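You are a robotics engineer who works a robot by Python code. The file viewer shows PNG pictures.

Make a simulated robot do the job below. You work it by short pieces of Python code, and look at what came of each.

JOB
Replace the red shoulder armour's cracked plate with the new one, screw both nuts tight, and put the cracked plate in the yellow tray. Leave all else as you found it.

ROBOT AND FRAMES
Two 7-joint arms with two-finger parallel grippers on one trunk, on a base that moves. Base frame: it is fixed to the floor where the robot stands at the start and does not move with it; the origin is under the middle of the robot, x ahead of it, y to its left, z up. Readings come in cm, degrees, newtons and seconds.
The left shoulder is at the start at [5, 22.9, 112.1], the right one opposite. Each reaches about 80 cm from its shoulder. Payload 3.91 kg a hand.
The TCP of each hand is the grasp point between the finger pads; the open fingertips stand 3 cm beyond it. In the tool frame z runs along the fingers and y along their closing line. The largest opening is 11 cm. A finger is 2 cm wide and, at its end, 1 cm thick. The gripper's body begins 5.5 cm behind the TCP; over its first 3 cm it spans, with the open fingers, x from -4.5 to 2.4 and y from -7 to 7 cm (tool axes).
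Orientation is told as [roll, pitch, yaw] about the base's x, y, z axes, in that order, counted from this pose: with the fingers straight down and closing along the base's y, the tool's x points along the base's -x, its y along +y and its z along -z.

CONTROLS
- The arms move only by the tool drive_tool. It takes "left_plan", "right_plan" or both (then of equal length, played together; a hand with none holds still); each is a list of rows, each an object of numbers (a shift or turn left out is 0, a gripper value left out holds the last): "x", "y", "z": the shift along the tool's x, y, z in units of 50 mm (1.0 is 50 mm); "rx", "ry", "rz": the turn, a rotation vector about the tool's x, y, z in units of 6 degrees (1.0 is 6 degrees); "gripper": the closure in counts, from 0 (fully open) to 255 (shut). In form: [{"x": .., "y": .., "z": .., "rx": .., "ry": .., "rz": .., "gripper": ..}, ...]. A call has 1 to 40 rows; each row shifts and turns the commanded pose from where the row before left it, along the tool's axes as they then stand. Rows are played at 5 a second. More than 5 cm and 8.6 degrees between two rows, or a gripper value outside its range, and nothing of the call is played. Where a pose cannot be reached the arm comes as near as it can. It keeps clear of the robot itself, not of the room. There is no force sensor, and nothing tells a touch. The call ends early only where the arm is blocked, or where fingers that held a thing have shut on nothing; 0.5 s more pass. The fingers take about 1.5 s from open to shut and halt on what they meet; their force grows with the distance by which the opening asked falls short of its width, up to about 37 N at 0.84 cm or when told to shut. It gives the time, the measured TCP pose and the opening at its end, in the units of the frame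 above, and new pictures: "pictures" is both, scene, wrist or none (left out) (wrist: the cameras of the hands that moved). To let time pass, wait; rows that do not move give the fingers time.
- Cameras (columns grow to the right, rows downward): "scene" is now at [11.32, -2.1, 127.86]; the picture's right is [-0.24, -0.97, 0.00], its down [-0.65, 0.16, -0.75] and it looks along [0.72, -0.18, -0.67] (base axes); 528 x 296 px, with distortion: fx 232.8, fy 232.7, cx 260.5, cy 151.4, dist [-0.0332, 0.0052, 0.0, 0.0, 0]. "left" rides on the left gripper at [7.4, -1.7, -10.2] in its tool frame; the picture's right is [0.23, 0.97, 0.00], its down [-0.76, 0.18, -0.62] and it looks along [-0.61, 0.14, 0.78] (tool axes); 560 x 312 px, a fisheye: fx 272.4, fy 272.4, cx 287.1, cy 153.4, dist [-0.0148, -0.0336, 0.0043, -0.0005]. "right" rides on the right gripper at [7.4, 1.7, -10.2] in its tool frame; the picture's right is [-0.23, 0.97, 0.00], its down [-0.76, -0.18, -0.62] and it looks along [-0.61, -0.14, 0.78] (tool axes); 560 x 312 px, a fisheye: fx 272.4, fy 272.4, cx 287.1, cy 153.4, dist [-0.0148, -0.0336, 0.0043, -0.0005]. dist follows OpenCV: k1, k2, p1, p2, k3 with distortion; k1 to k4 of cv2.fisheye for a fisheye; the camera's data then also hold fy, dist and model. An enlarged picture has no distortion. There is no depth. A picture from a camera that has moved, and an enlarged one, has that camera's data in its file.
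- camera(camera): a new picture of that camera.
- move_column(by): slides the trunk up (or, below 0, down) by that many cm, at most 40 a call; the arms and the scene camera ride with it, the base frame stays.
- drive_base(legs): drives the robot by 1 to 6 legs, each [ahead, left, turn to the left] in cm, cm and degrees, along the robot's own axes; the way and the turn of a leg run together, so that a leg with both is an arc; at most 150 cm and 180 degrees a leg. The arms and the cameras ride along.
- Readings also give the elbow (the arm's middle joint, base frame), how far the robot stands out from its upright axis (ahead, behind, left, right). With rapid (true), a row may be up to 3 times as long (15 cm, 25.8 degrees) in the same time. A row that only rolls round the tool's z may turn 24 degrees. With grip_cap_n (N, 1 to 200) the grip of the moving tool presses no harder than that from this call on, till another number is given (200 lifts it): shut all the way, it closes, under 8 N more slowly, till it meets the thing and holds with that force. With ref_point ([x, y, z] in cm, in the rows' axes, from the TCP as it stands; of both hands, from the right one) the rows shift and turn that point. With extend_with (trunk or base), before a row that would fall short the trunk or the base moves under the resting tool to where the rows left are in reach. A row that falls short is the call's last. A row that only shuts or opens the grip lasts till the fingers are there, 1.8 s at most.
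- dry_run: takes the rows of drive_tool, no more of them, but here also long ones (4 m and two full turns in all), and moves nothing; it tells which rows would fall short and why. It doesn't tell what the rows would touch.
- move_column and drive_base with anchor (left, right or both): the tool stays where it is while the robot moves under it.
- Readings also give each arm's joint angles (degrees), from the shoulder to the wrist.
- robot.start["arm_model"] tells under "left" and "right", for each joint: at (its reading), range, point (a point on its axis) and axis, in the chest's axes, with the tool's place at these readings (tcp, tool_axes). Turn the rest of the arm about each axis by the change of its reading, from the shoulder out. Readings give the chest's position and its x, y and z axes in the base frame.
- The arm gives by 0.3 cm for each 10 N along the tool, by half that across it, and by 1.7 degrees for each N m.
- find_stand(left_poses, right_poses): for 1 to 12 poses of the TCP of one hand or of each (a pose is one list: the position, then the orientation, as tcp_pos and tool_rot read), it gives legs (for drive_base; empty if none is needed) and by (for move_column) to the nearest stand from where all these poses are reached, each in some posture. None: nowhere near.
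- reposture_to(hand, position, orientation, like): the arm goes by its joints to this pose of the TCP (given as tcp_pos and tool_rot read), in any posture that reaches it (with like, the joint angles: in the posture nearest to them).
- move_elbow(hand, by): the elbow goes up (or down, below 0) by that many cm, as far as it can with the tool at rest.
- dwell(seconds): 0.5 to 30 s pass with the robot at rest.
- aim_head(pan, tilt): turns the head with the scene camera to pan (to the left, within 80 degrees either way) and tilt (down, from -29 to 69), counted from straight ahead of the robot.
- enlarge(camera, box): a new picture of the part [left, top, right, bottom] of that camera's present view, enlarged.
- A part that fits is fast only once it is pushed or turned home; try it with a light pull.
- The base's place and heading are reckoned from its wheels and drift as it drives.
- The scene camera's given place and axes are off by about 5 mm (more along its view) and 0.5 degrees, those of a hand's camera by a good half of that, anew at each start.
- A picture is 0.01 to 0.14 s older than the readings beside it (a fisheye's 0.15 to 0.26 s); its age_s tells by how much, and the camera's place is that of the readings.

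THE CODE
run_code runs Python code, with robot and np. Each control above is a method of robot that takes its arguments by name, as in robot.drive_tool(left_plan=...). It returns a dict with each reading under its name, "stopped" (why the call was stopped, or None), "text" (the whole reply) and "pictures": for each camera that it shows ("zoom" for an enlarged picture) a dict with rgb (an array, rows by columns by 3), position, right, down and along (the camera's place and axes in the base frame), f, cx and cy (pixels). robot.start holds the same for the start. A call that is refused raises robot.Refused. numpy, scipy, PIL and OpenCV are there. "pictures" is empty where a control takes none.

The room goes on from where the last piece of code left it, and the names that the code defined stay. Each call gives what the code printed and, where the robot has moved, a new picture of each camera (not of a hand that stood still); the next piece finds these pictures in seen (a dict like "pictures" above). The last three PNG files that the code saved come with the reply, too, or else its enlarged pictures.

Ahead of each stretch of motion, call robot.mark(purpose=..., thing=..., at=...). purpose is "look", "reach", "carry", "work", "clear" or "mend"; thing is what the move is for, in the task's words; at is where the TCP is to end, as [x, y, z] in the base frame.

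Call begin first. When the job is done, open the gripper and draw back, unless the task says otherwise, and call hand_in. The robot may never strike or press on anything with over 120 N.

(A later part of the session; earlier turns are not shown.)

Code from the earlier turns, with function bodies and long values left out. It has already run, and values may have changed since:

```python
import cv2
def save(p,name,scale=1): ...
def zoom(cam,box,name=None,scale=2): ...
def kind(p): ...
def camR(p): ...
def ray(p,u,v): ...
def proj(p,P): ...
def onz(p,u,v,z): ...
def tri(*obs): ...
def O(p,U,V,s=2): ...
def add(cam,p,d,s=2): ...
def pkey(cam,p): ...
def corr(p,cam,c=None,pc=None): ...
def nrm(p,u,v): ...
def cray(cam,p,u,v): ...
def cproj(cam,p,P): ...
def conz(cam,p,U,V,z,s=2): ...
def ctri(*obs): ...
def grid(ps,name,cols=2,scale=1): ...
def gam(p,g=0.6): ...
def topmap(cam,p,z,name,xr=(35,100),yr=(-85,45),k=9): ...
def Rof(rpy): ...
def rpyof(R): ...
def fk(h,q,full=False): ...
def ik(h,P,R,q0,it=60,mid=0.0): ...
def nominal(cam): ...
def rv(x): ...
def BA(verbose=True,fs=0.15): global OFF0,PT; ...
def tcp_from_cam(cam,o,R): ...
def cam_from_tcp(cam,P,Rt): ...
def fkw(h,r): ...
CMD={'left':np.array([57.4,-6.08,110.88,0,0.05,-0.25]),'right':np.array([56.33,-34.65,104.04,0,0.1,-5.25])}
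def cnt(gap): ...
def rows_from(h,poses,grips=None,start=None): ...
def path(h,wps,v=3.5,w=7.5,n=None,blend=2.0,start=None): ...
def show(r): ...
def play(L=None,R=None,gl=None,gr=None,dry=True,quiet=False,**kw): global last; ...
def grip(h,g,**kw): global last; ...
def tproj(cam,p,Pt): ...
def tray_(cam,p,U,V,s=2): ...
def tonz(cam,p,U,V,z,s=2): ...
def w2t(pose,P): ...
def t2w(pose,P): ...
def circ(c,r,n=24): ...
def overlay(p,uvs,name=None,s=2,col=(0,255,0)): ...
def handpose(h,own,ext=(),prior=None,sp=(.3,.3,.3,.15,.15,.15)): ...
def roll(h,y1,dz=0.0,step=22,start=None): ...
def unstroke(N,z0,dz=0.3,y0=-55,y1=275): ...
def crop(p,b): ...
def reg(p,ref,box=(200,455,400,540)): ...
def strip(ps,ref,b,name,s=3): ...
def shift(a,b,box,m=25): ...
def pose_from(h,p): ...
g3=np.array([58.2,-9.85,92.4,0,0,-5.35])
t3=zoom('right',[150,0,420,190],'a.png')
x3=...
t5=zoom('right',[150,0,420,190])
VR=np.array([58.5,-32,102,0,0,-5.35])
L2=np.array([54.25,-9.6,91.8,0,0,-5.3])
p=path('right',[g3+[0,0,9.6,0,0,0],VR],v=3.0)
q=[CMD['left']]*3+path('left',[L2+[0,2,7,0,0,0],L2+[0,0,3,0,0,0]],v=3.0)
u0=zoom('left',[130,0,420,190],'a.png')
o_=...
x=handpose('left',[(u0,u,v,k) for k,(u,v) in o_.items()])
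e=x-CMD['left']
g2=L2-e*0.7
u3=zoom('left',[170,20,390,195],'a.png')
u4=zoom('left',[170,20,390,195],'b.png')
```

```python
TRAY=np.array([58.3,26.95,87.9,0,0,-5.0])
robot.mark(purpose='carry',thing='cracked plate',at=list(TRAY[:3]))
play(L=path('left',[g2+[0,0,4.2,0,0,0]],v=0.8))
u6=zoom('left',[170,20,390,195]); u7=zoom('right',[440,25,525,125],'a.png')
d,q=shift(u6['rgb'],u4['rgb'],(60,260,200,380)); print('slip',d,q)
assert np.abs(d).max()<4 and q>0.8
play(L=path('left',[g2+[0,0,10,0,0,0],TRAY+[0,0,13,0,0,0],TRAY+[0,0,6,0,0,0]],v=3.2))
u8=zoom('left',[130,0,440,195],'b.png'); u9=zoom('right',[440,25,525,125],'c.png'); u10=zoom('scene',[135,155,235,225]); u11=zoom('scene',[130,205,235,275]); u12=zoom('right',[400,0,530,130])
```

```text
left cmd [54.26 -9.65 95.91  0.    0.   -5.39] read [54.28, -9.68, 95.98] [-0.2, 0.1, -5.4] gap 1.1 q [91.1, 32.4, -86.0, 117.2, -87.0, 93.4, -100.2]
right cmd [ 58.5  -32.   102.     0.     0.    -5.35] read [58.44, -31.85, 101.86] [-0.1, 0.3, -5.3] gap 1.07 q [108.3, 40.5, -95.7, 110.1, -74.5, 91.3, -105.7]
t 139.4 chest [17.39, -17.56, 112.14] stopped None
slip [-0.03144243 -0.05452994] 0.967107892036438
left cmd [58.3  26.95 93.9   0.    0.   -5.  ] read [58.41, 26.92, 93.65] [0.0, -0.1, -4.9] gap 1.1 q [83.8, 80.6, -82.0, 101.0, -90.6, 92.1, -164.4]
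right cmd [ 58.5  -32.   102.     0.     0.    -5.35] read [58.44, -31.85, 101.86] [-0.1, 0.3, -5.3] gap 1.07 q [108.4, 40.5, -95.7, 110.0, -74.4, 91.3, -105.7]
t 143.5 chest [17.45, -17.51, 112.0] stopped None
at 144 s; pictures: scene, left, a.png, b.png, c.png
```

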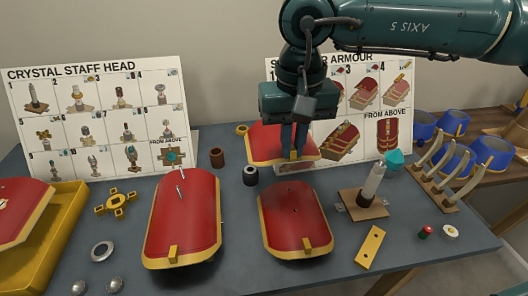

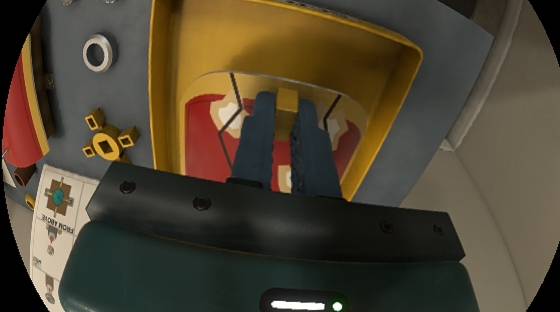

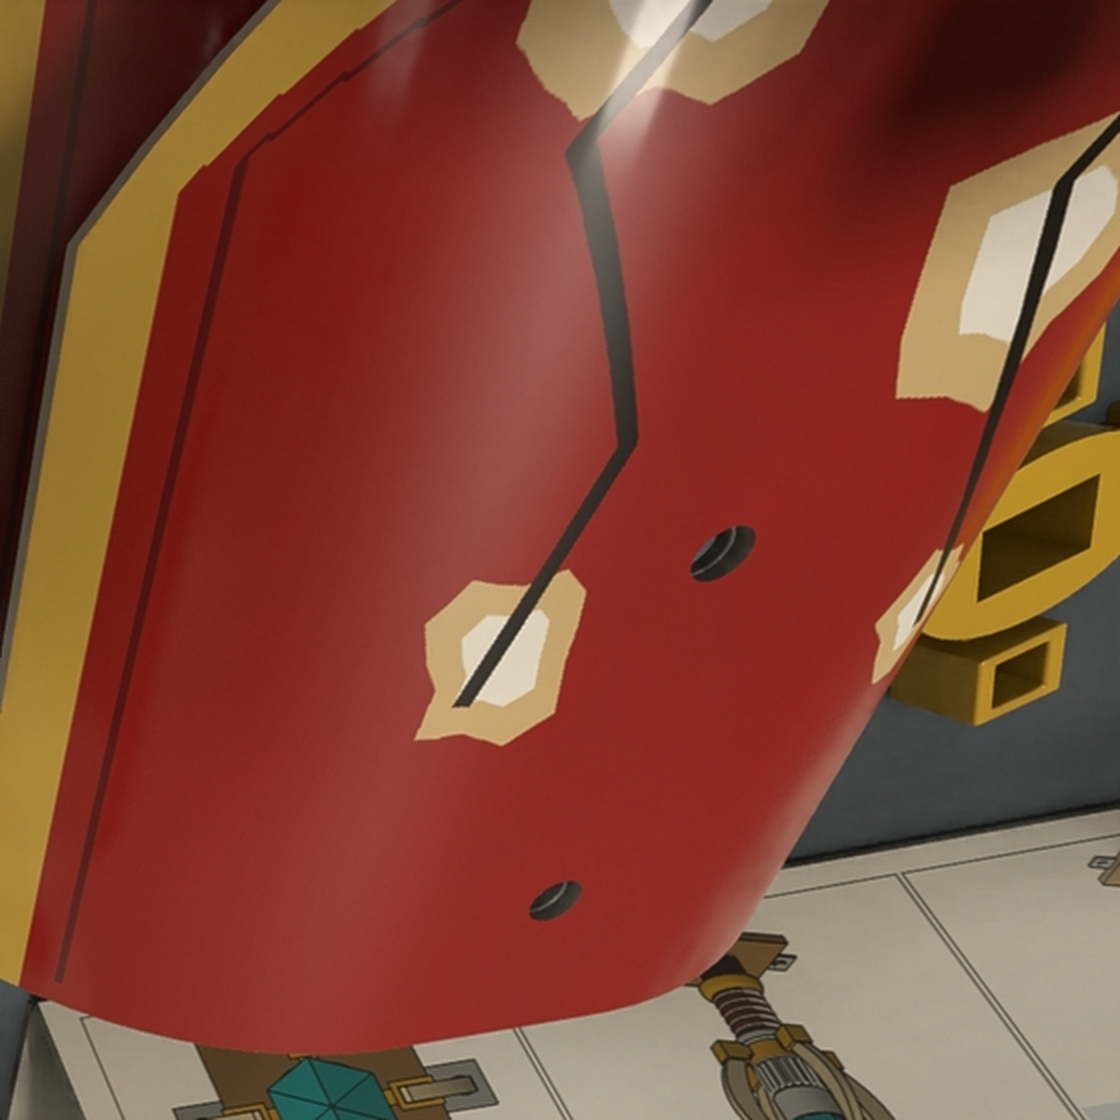

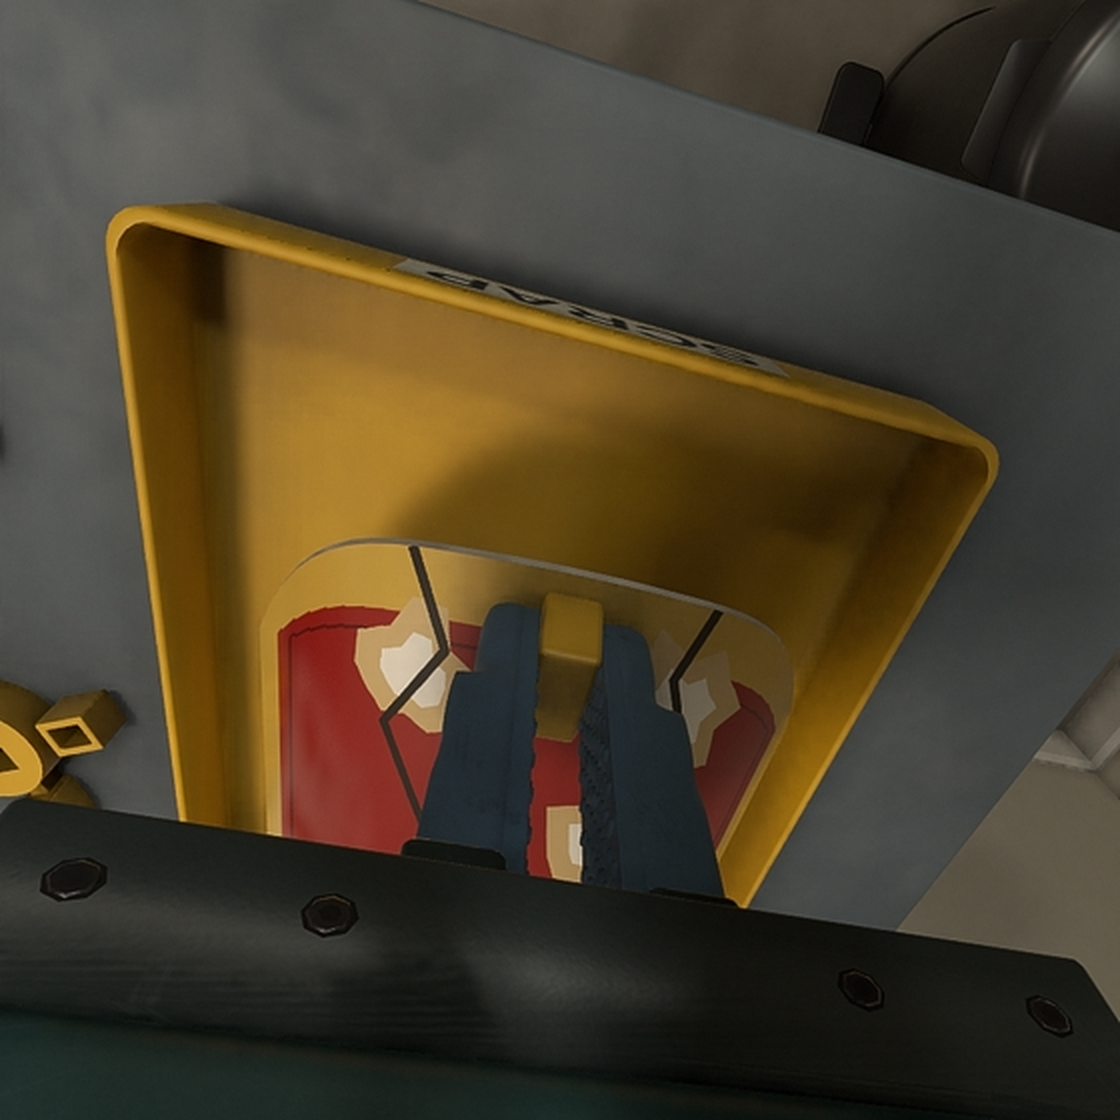

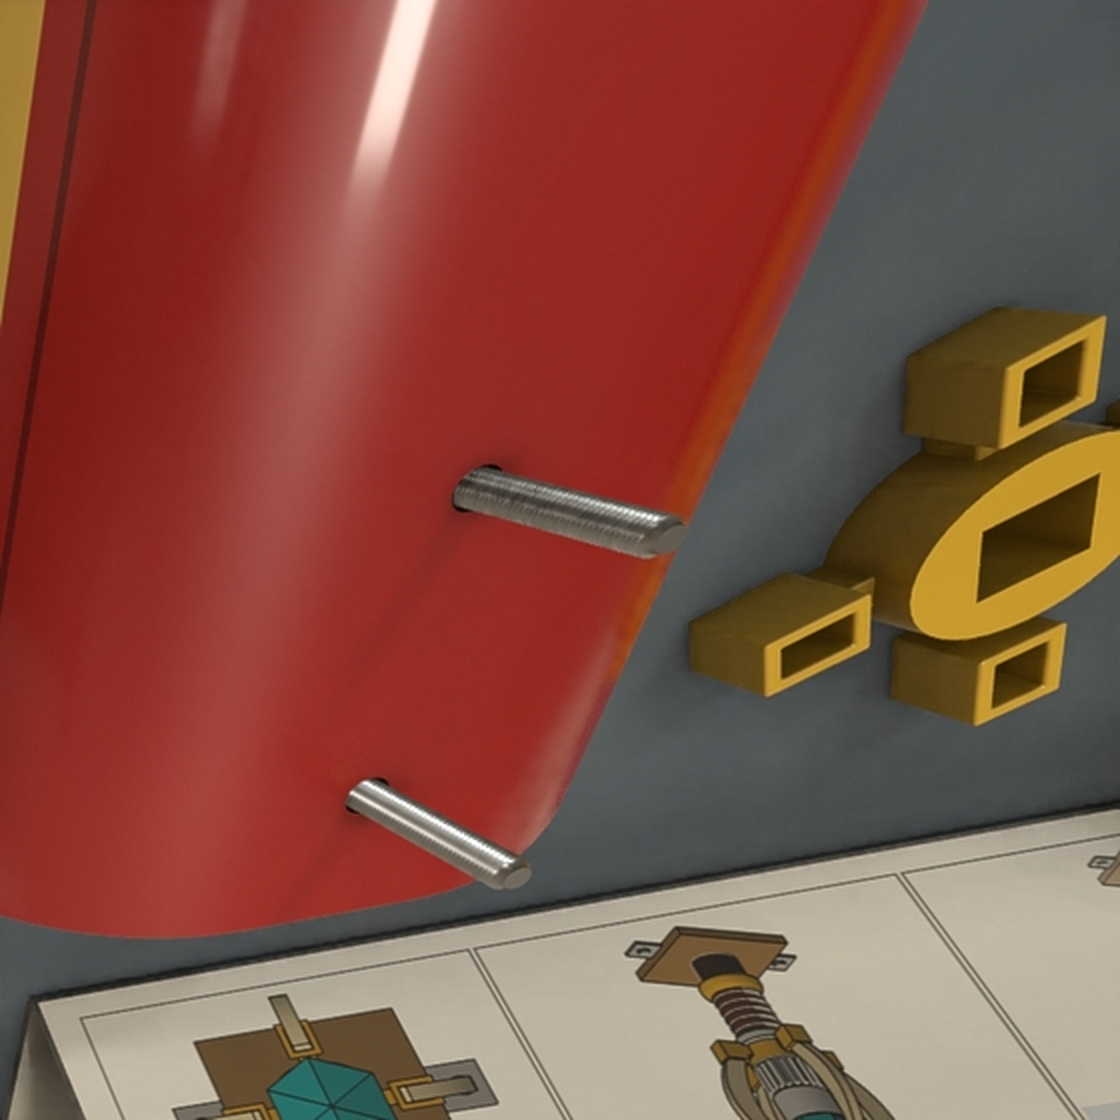

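```python
for q in ((108,205),(1003,452),(182,820),(742,905)): print(tonz('left',u8,*q,93.75-84.2))
p=path('left',[TRAY+[0,0,1,0,0,0]],v=2.0); p+=path('left',[TRAY],v=0.6,blend=1,start=p[-1])
play(L=p)
z1=zoom('left',[170,20,390,195],'a.png'); print(shift(z1['rgb'],u4['rgb'],(60,260,200,380)))
```

```text
[  5.034 -11.163   9.55 ]
[ 4.849 10.672  9.55 ]
[-13.349 -11.336   9.55 ]
[-13.218  10.486   9.55 ]
left cmd [58.3  26.95 87.9   0.    0.   -5.  ] read [58.5, 26.86, 87.79] [0.0, -0.1, -4.9] gap 1.1 q [81.5, 79.9, -89.9, 100.0, -93.0, 82.0, -164.4]
right cmd [ 58.5  -32.   102.     0.     0.    -5.35] read [58.44, -31.85, 101.86] [-0.1, 0.3, -5.3] gap 1.07 q [108.4, 40.5, -95.7, 110.1, -74.5, 91.3, -105.7]
t 145.5 chest [17.45, -17.51, 112.03] stopped None
(array([-0.21447495, -0.11903137]), 0.8061891794204712)
at 146 s; pictures: scene, left, a.png
```

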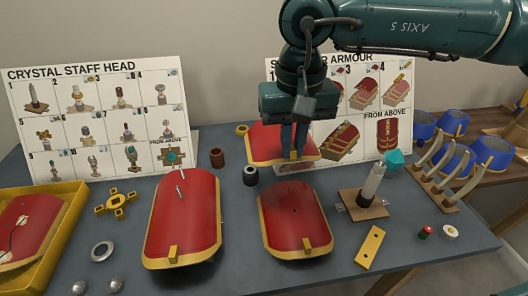

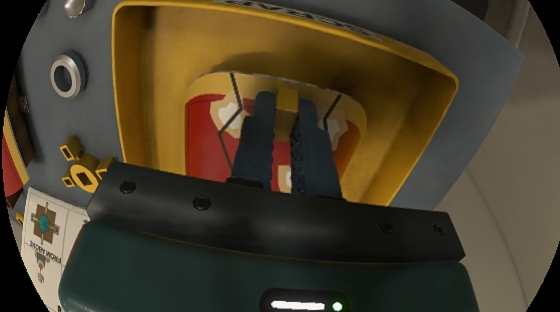

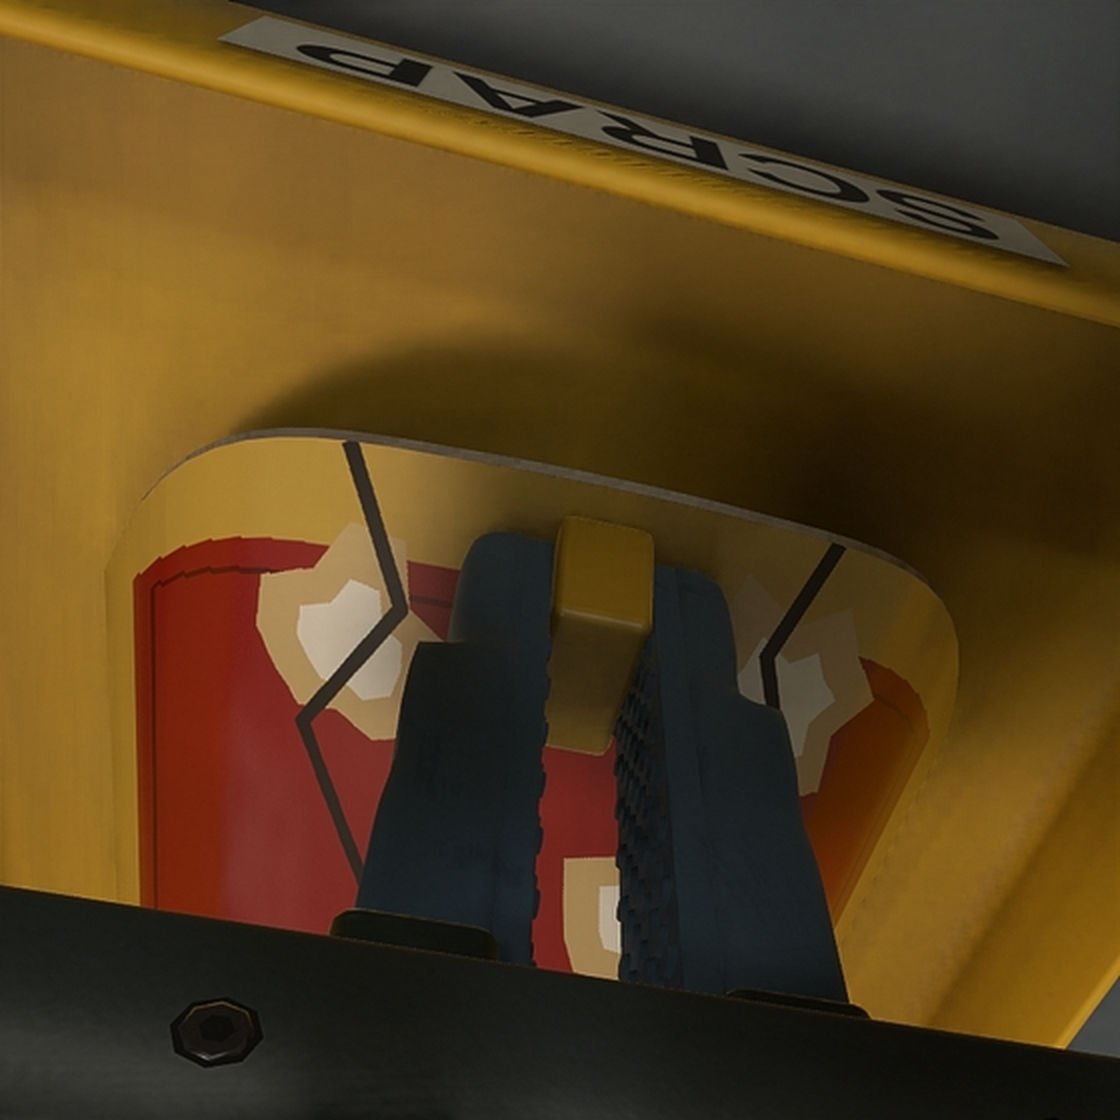

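```python
NEW=np.array([47.78,-32.48,87.42,0,0,-6.3]); HOLD=np.array([54,-54,106,0,0,-5.35])
p=path('left',[TRAY+[0,0,7,0,0,0],[54,5,99,0,0,-5.5],NEW+[0,6,11,0,0,0],NEW+[0,0,7,0,0,0],NEW+[0,0,3,0,0,0]],v=4.0)
q=[CMD['right']]*2+path('right',[[57.5,-37,106,0,0,-5.35],HOLD],v=2.8)
print(len(p),len(q)); q+=[q[-1]]*(len(p)+1-len(q))
d=robot.dry_run(left_plan=rows_from('left',p+[NEW]),right_plan=rows_from('right',q)); print(d['text']); assert 'would fall short' not in d['text']
robot.mark(purpose='clear',thing='cracked plate',at=list(TRAY[:3]+[0,0,7]))
grip('left',cnt(3.1)); z1=zoom('left',[170,20,390,195],'b.png')
robot.mark(purpose='reach',thing='new plate',at=list(NEW[:3]))
play(L=p,R=q[:len(p)])
n0=zoom('left',[130,0,420,195],'a.png')
```

```text
21 13
every row is in reach
grip left gap 3.09 [58.34, 26.93, 87.72] [0.0, -0.1, -5.0] None
left cmd [ 47.78 -32.48  90.42   0.     0.    -6.3 ] read [47.56, -32.5, 90.14] [0.2, 0.0, -6.2] gap 3.09 q [88.6, -11.4, -94.1, 91.3, -91.5, 86.4, -83.2]
right cmd [ 54.   -54.   106.     0.     0.    -5.35] read [54.1, -54.05, 105.91] [-0.1, 0.3, -5.3] gap 1.07 q [113.9, 76.5, -92.4, 113.0, -76.1, 107.2, -136.4]
t 150.9 chest [17.44, -17.51, 112.01] stopped None
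at 151 s; pictures: scene, right, left, b.png, a.png
```

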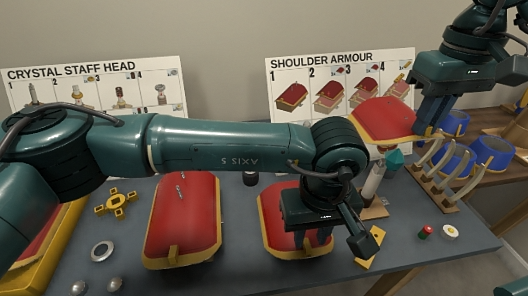

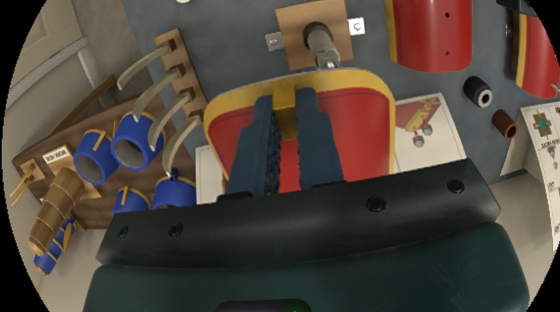

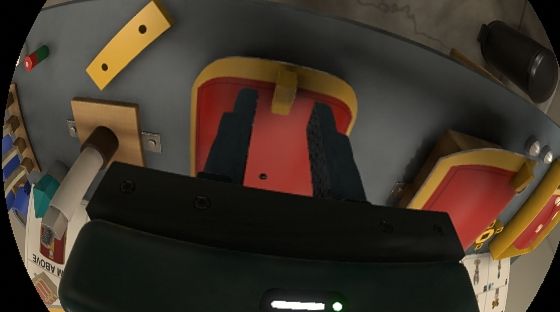

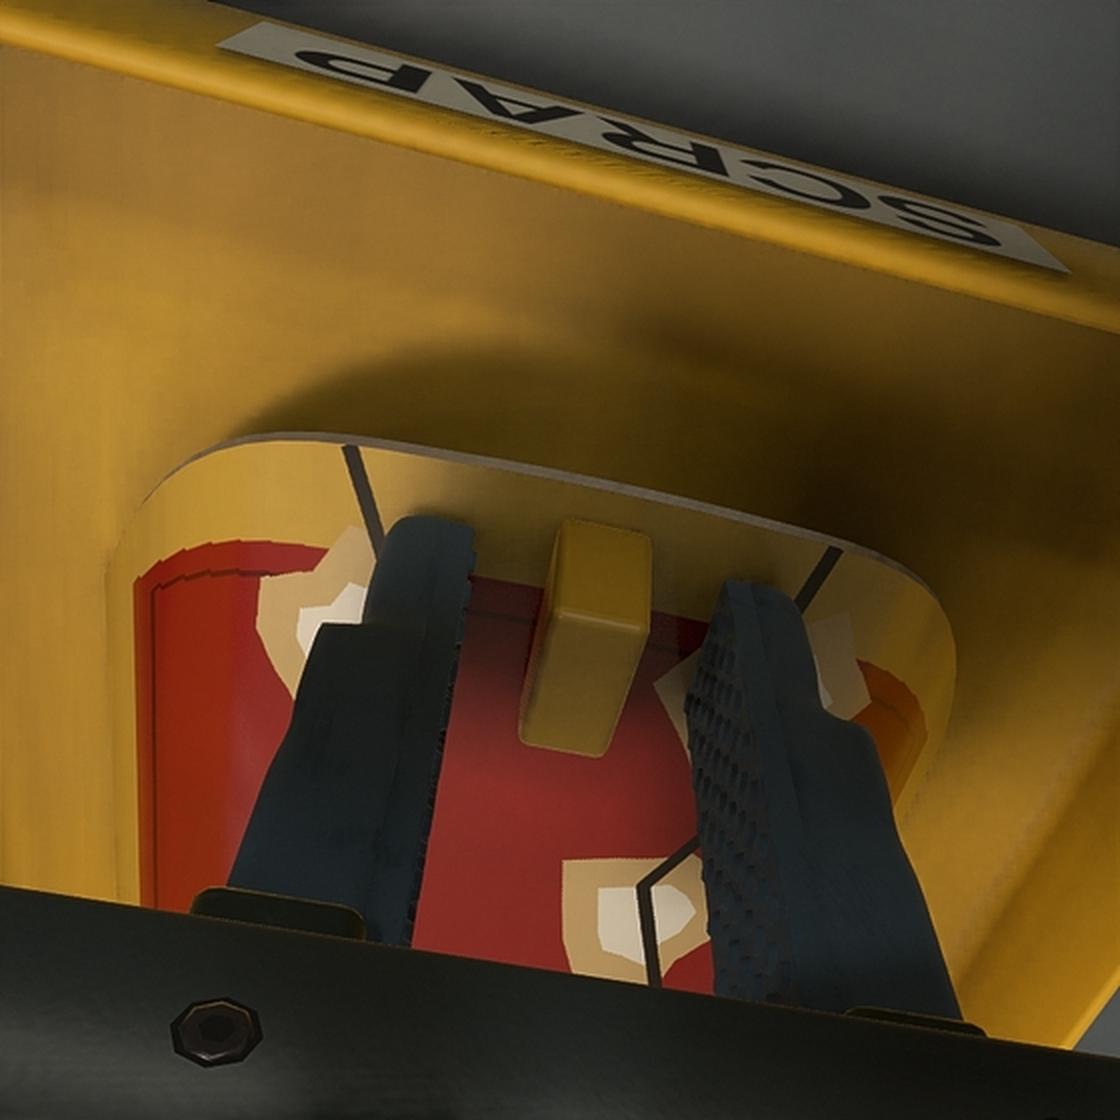

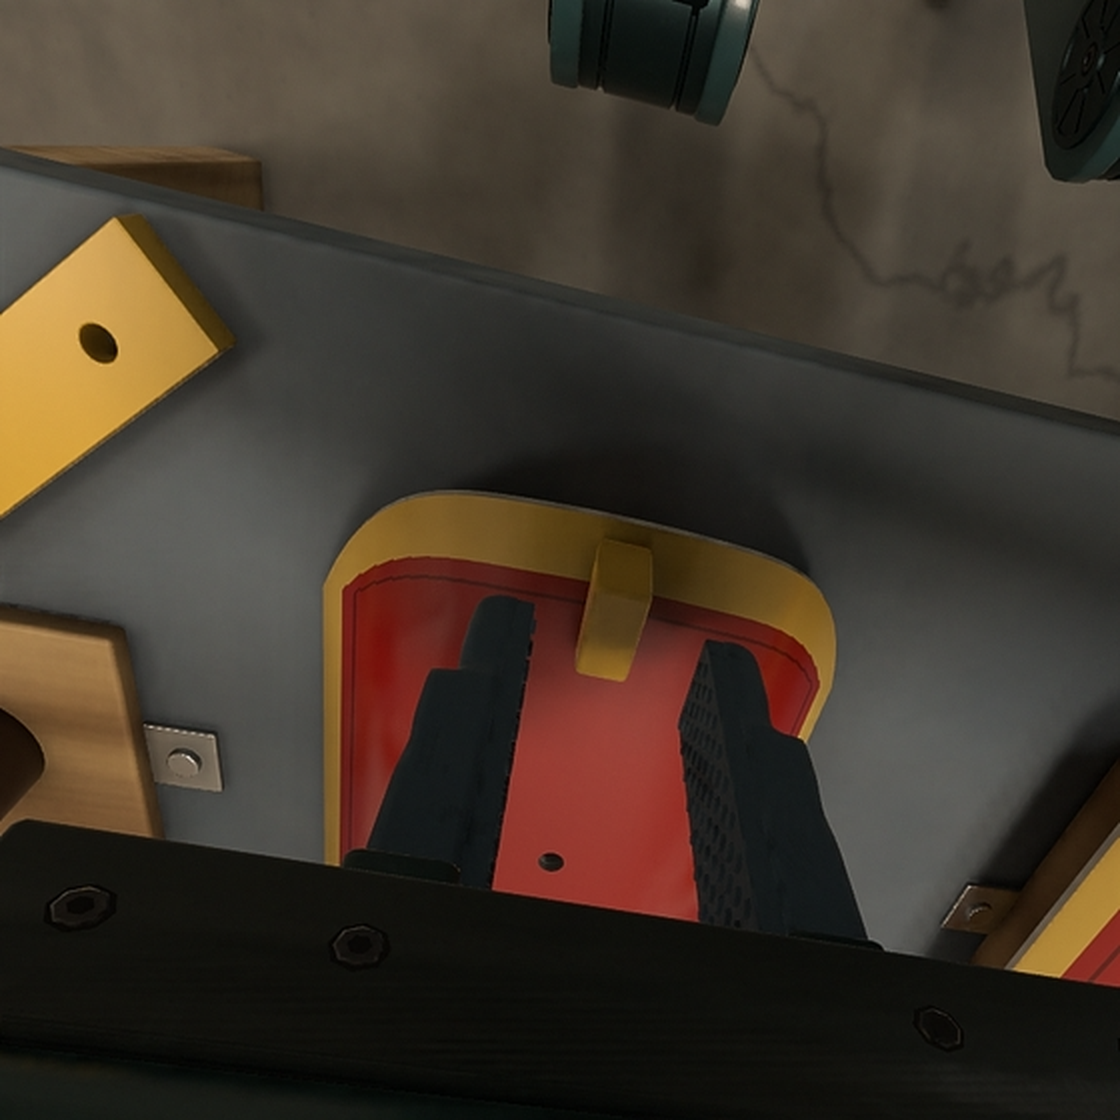

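```python
o_={'nh1':(551,861),'nredFR':(343,590),'nredFL':(819,688),'brk1':(218,733),'brk2':(223,792),'ntfl':(648,598),'ntfr':(594,587)}
x=handpose('left',[(n0,u,v,k) for k,(u,v) in o_.items()])
e=x-CMD['left']; e[3:5]=0
gN=NEW-e*0.8+[0,0,0.03,0,0,0]; print(gN); assert np.abs(e).max()<0.6
play(L=path('left',[gN],v=1.0))
n1=zoom('left',[170,20,390,195]); save((n1['rgb']//2+u3['rgb']//2),'a.png',2); save(n1,'b.png',2)
```

```text
pose [ 47.55 -32.44  90.63  -0.03   0.13  -6.45] minus cmd [-0.23  0.04  0.21 -0.03  0.13 -0.15] res [0.03 0.18 0.02 0.07 0.05 0.03 0.05]
[ 47.96365889 -32.51277709  87.28520105   0.           0.          -6.18319349]
left cmd [ 47.96 -32.51  87.29   0.     0.    -6.18] read [47.78, -32.46, 87.31] [0.1, 0.0, -6.2] gap 3.09 q [85.9, -11.7, -97.2, 90.1, -94.0, 83.8, -83.8]
right cmd [ 54.   -54.   106.     0.     0.    -5.35] read [54.09, -54.04, 105.93] [-0.1, 0.3, -5.3] gap 1.07 q [113.9, 76.5, -92.4, 113.0, -76.1, 107.2, -136.3]
t 152.4 chest [17.43, -17.5, 112.02] stopped None
at 152 s; pictures: scene, left, a.png, b.png
```

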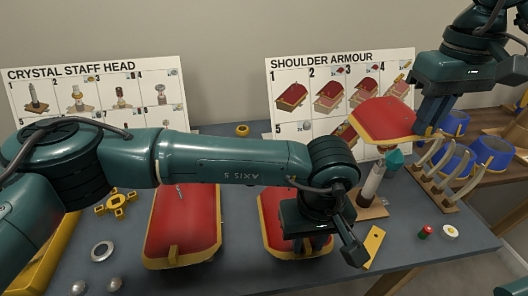

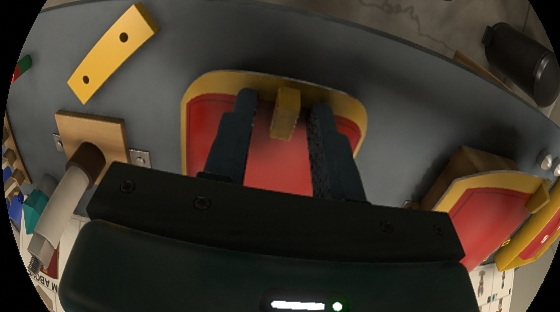

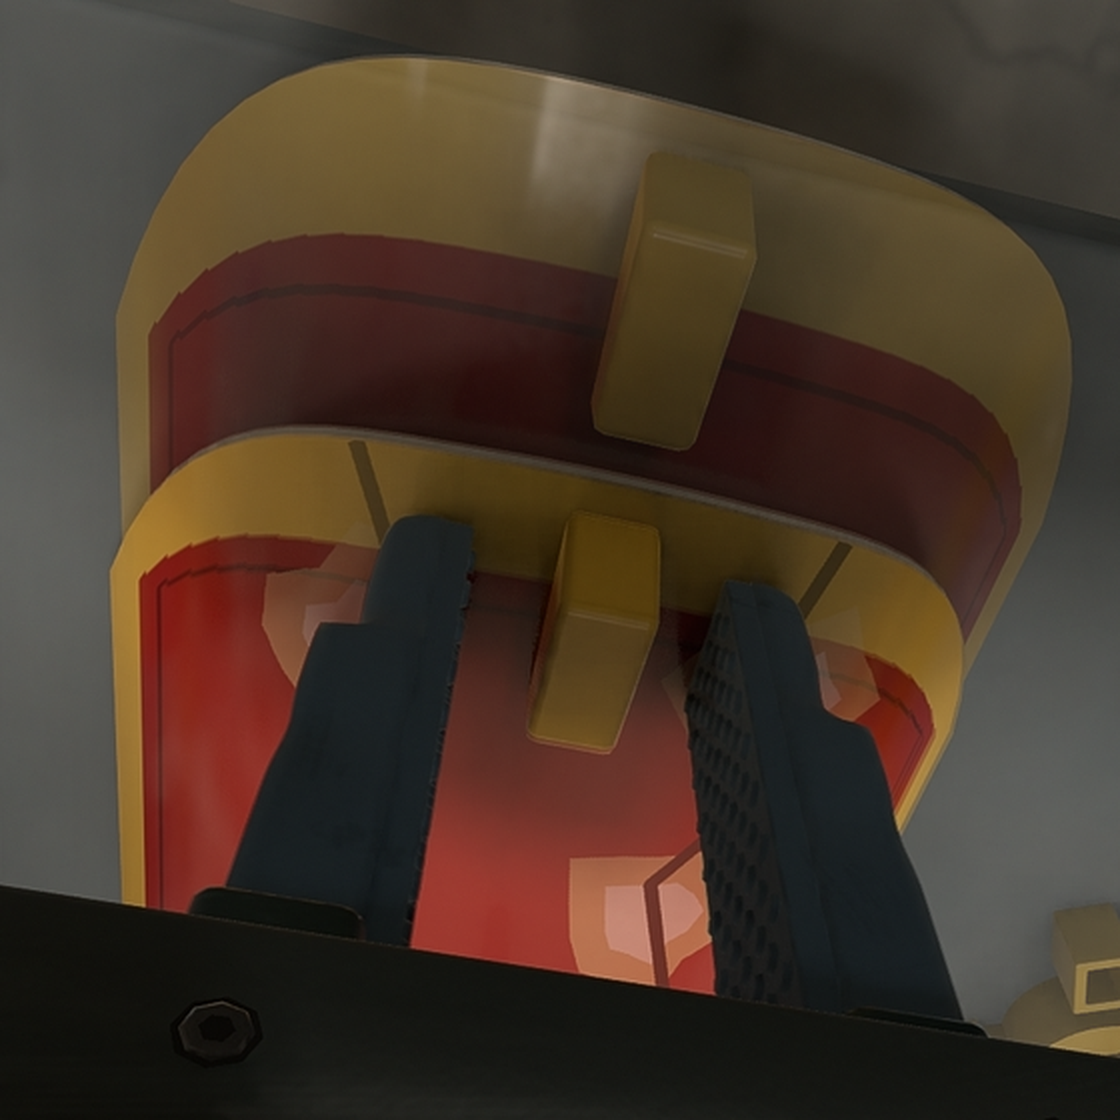

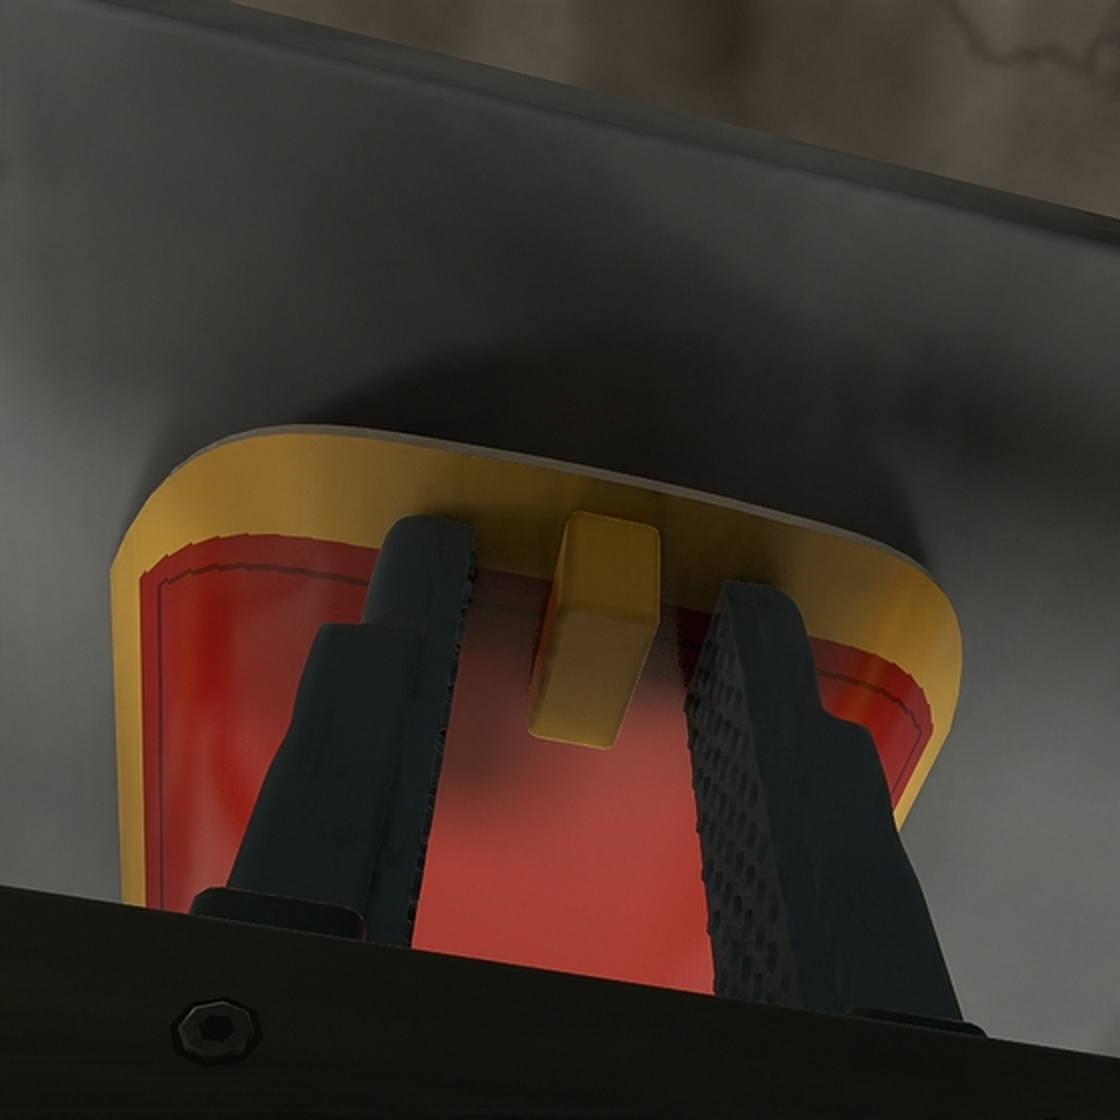

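```python
grip('left',255); n2=zoom('left',[170,20,390,195])
robot.mark(purpose='carry',thing='new plate',at=list(g2[:3]))
p=path('left',[gN+[0,0,5,0,0,0],[49,-30,101.5,0,0,-6],g2+[0,0,9.8,0,0,0],g2+[0,0,4.2,0,0,0]],v=3.0)
q=[CMD['right']]*7+path('right',[[57.5,-37,106,0,0,-5.35],VR],v=2.8)
print(len(p),len(q))
play(L=p,R=q)
n3=zoom('left',[170,20,390,195]); n4=zoom('right',[440,25,525,125],'b.png')
save((n3['rgb']//2+u6['rgb']//2),'a.png',2); save(n3,'c.png',2)
```

```text
grip left gap 1.09 [47.81, -32.32, 87.28] [0.1, 0.0, -6.2] None
16 18
left cmd [54.26 -9.65 95.91  0.    0.   -5.39] read [54.28, -9.61, 95.78] [-0.2, 0.1, -5.4] gap 1.09 q [90.2, 32.2, -84.9, 117.2, -87.4, 94.4, -100.1]
right cmd [ 58.5  -32.   102.     0.     0.    -5.35] read [58.63, -31.94, 101.86] [-0.1, 0.3, -5.4] gap 1.07 q [107.8, 40.4, -95.2, 109.6, -74.8, 91.7, -105.9]
t 157.1 chest [17.45, -17.51, 112.05] stopped None
at 157 s; pictures: scene, right, left, b.png, a.png, c.png
```

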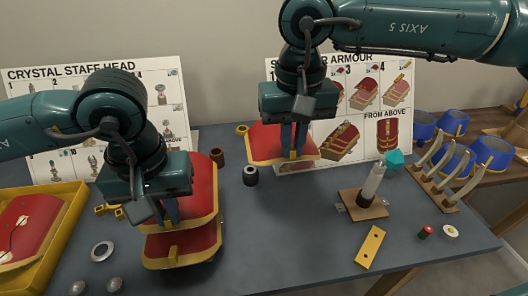

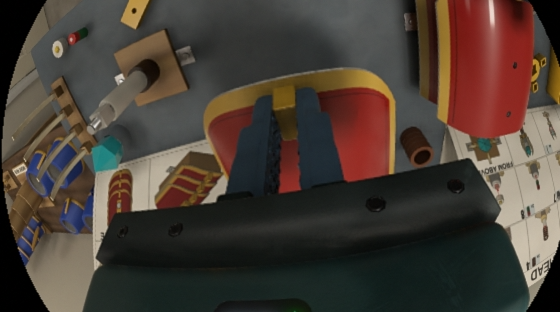

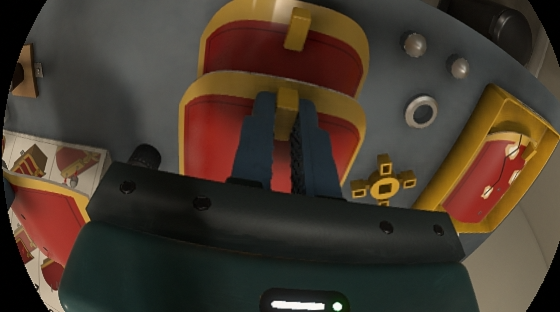

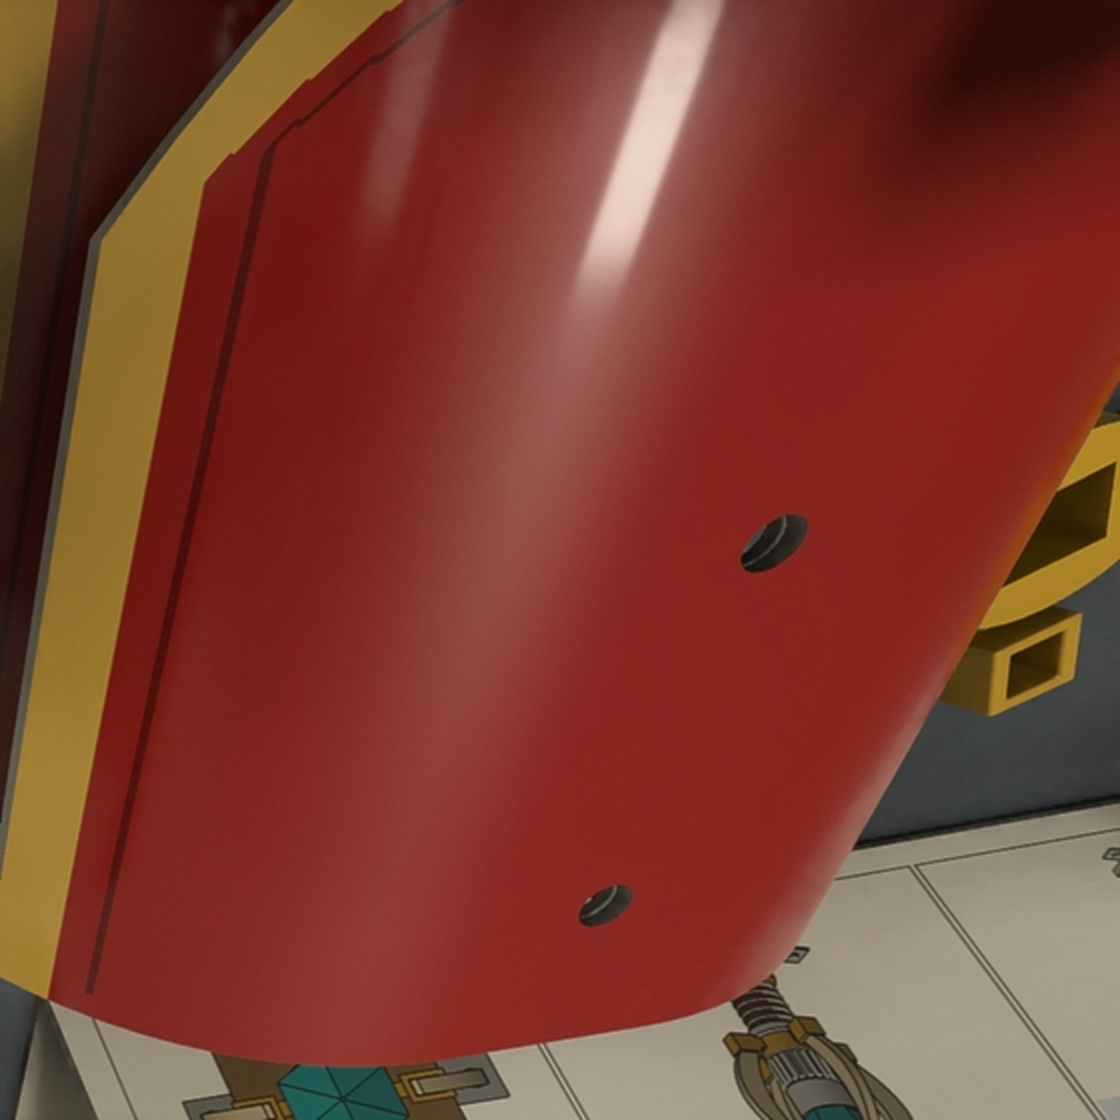

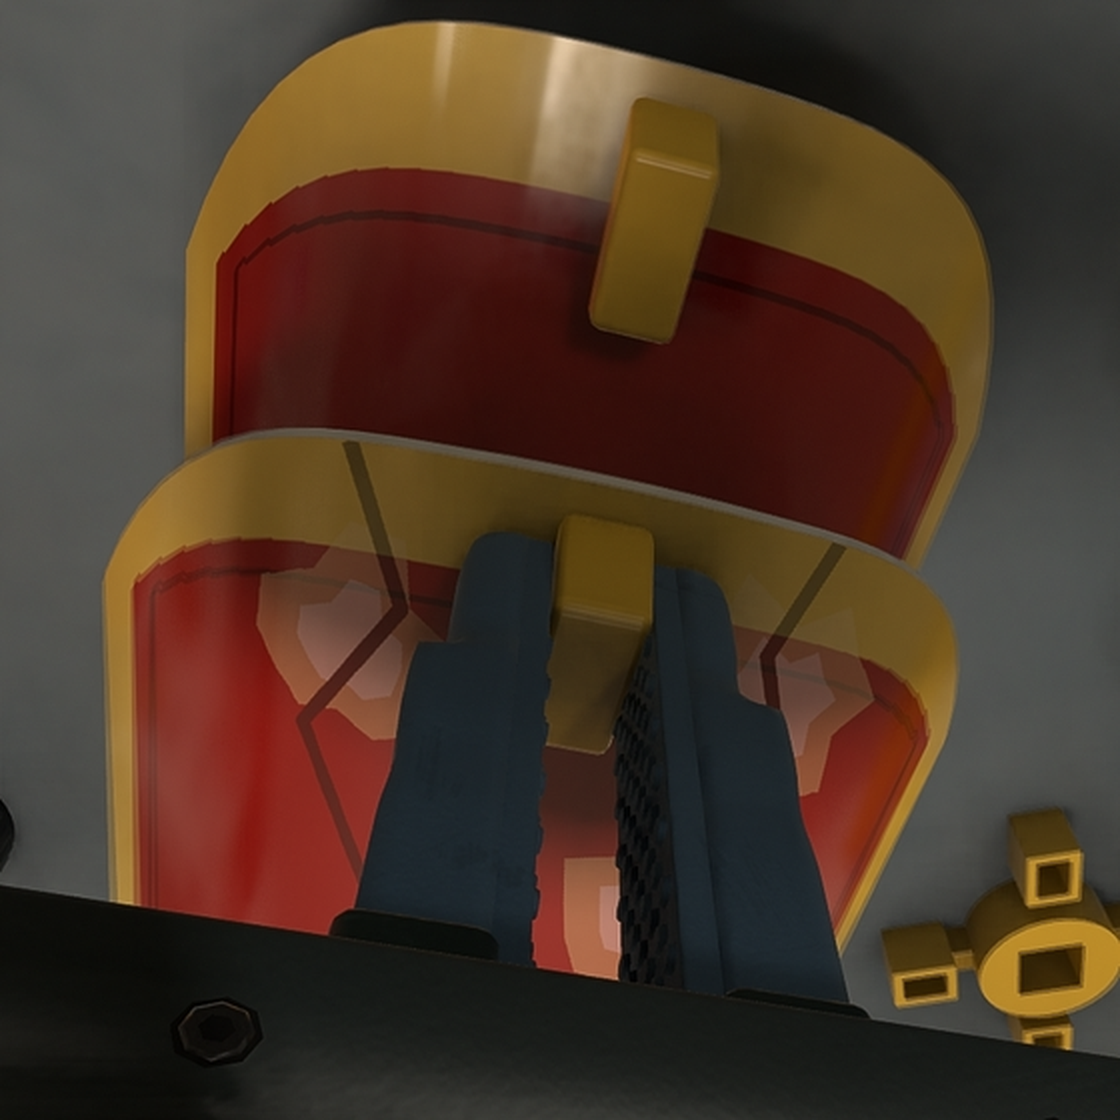

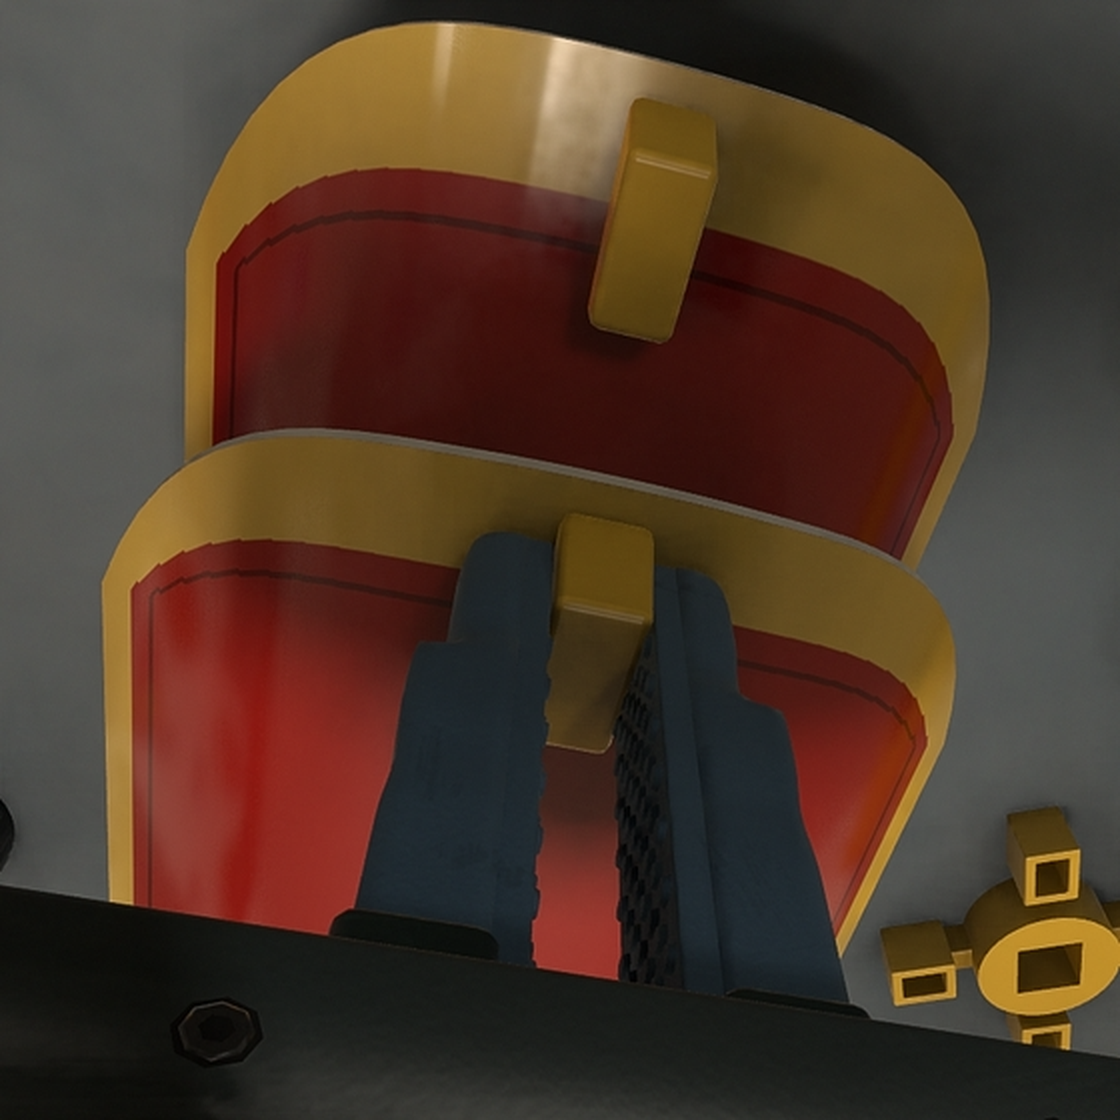

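```python
for a in (u4,u6,n1,n2,n3,u7,n4,u9): print(a['f'],a['cx'],a['cy'])
grid([cv2.resize(crop(p,(40,200,500,470)),None,fx=1.3,fy=1.3) for p in (u4,n1,n2,n3)],'a.png')
for b in ((55,270,110,330),(445,335,480,400),(275,250,330,320)): print(b,shift(n2['rgb'],u4['rgb'],b,12),shift(n3['rgb'],n2['rgb'],b,12))
n5=zoom('right',[400,0,545,150],'b.png'); n6=zoom('scene',[135,145,235,225],'c.png')
```

```text
588.0 300.8 402.8
588.0 300.8 402.8
588.0 300.8 402.8
588.0 300.8 402.8
588.0 300.8 402.8
634.2 -404.9 577.7
634.2 -404.9 577.7
634.2 -404.9 577.7
(55, 270, 110, 330) (array([-1.86889638,  3.98228681]), 0.9478963017463684) (array([0.11576921, 0.07522146]), 0.9799915552139282)
(445, 335, 480, 400) (array([-1.29152042,  2.8847122 ]), 0.9469006657600403) (array([0.12527311, 0.12395685]), 0.983230710029602)
(275, 250, 330, 320) (array([ 0.19955699, -6.52844703]), 0.7212429642677307) (array([0.15230158, 1.11953464]), 0.8240769505500793)
at 157 s; pictures: a.png, b.png, c.png
```

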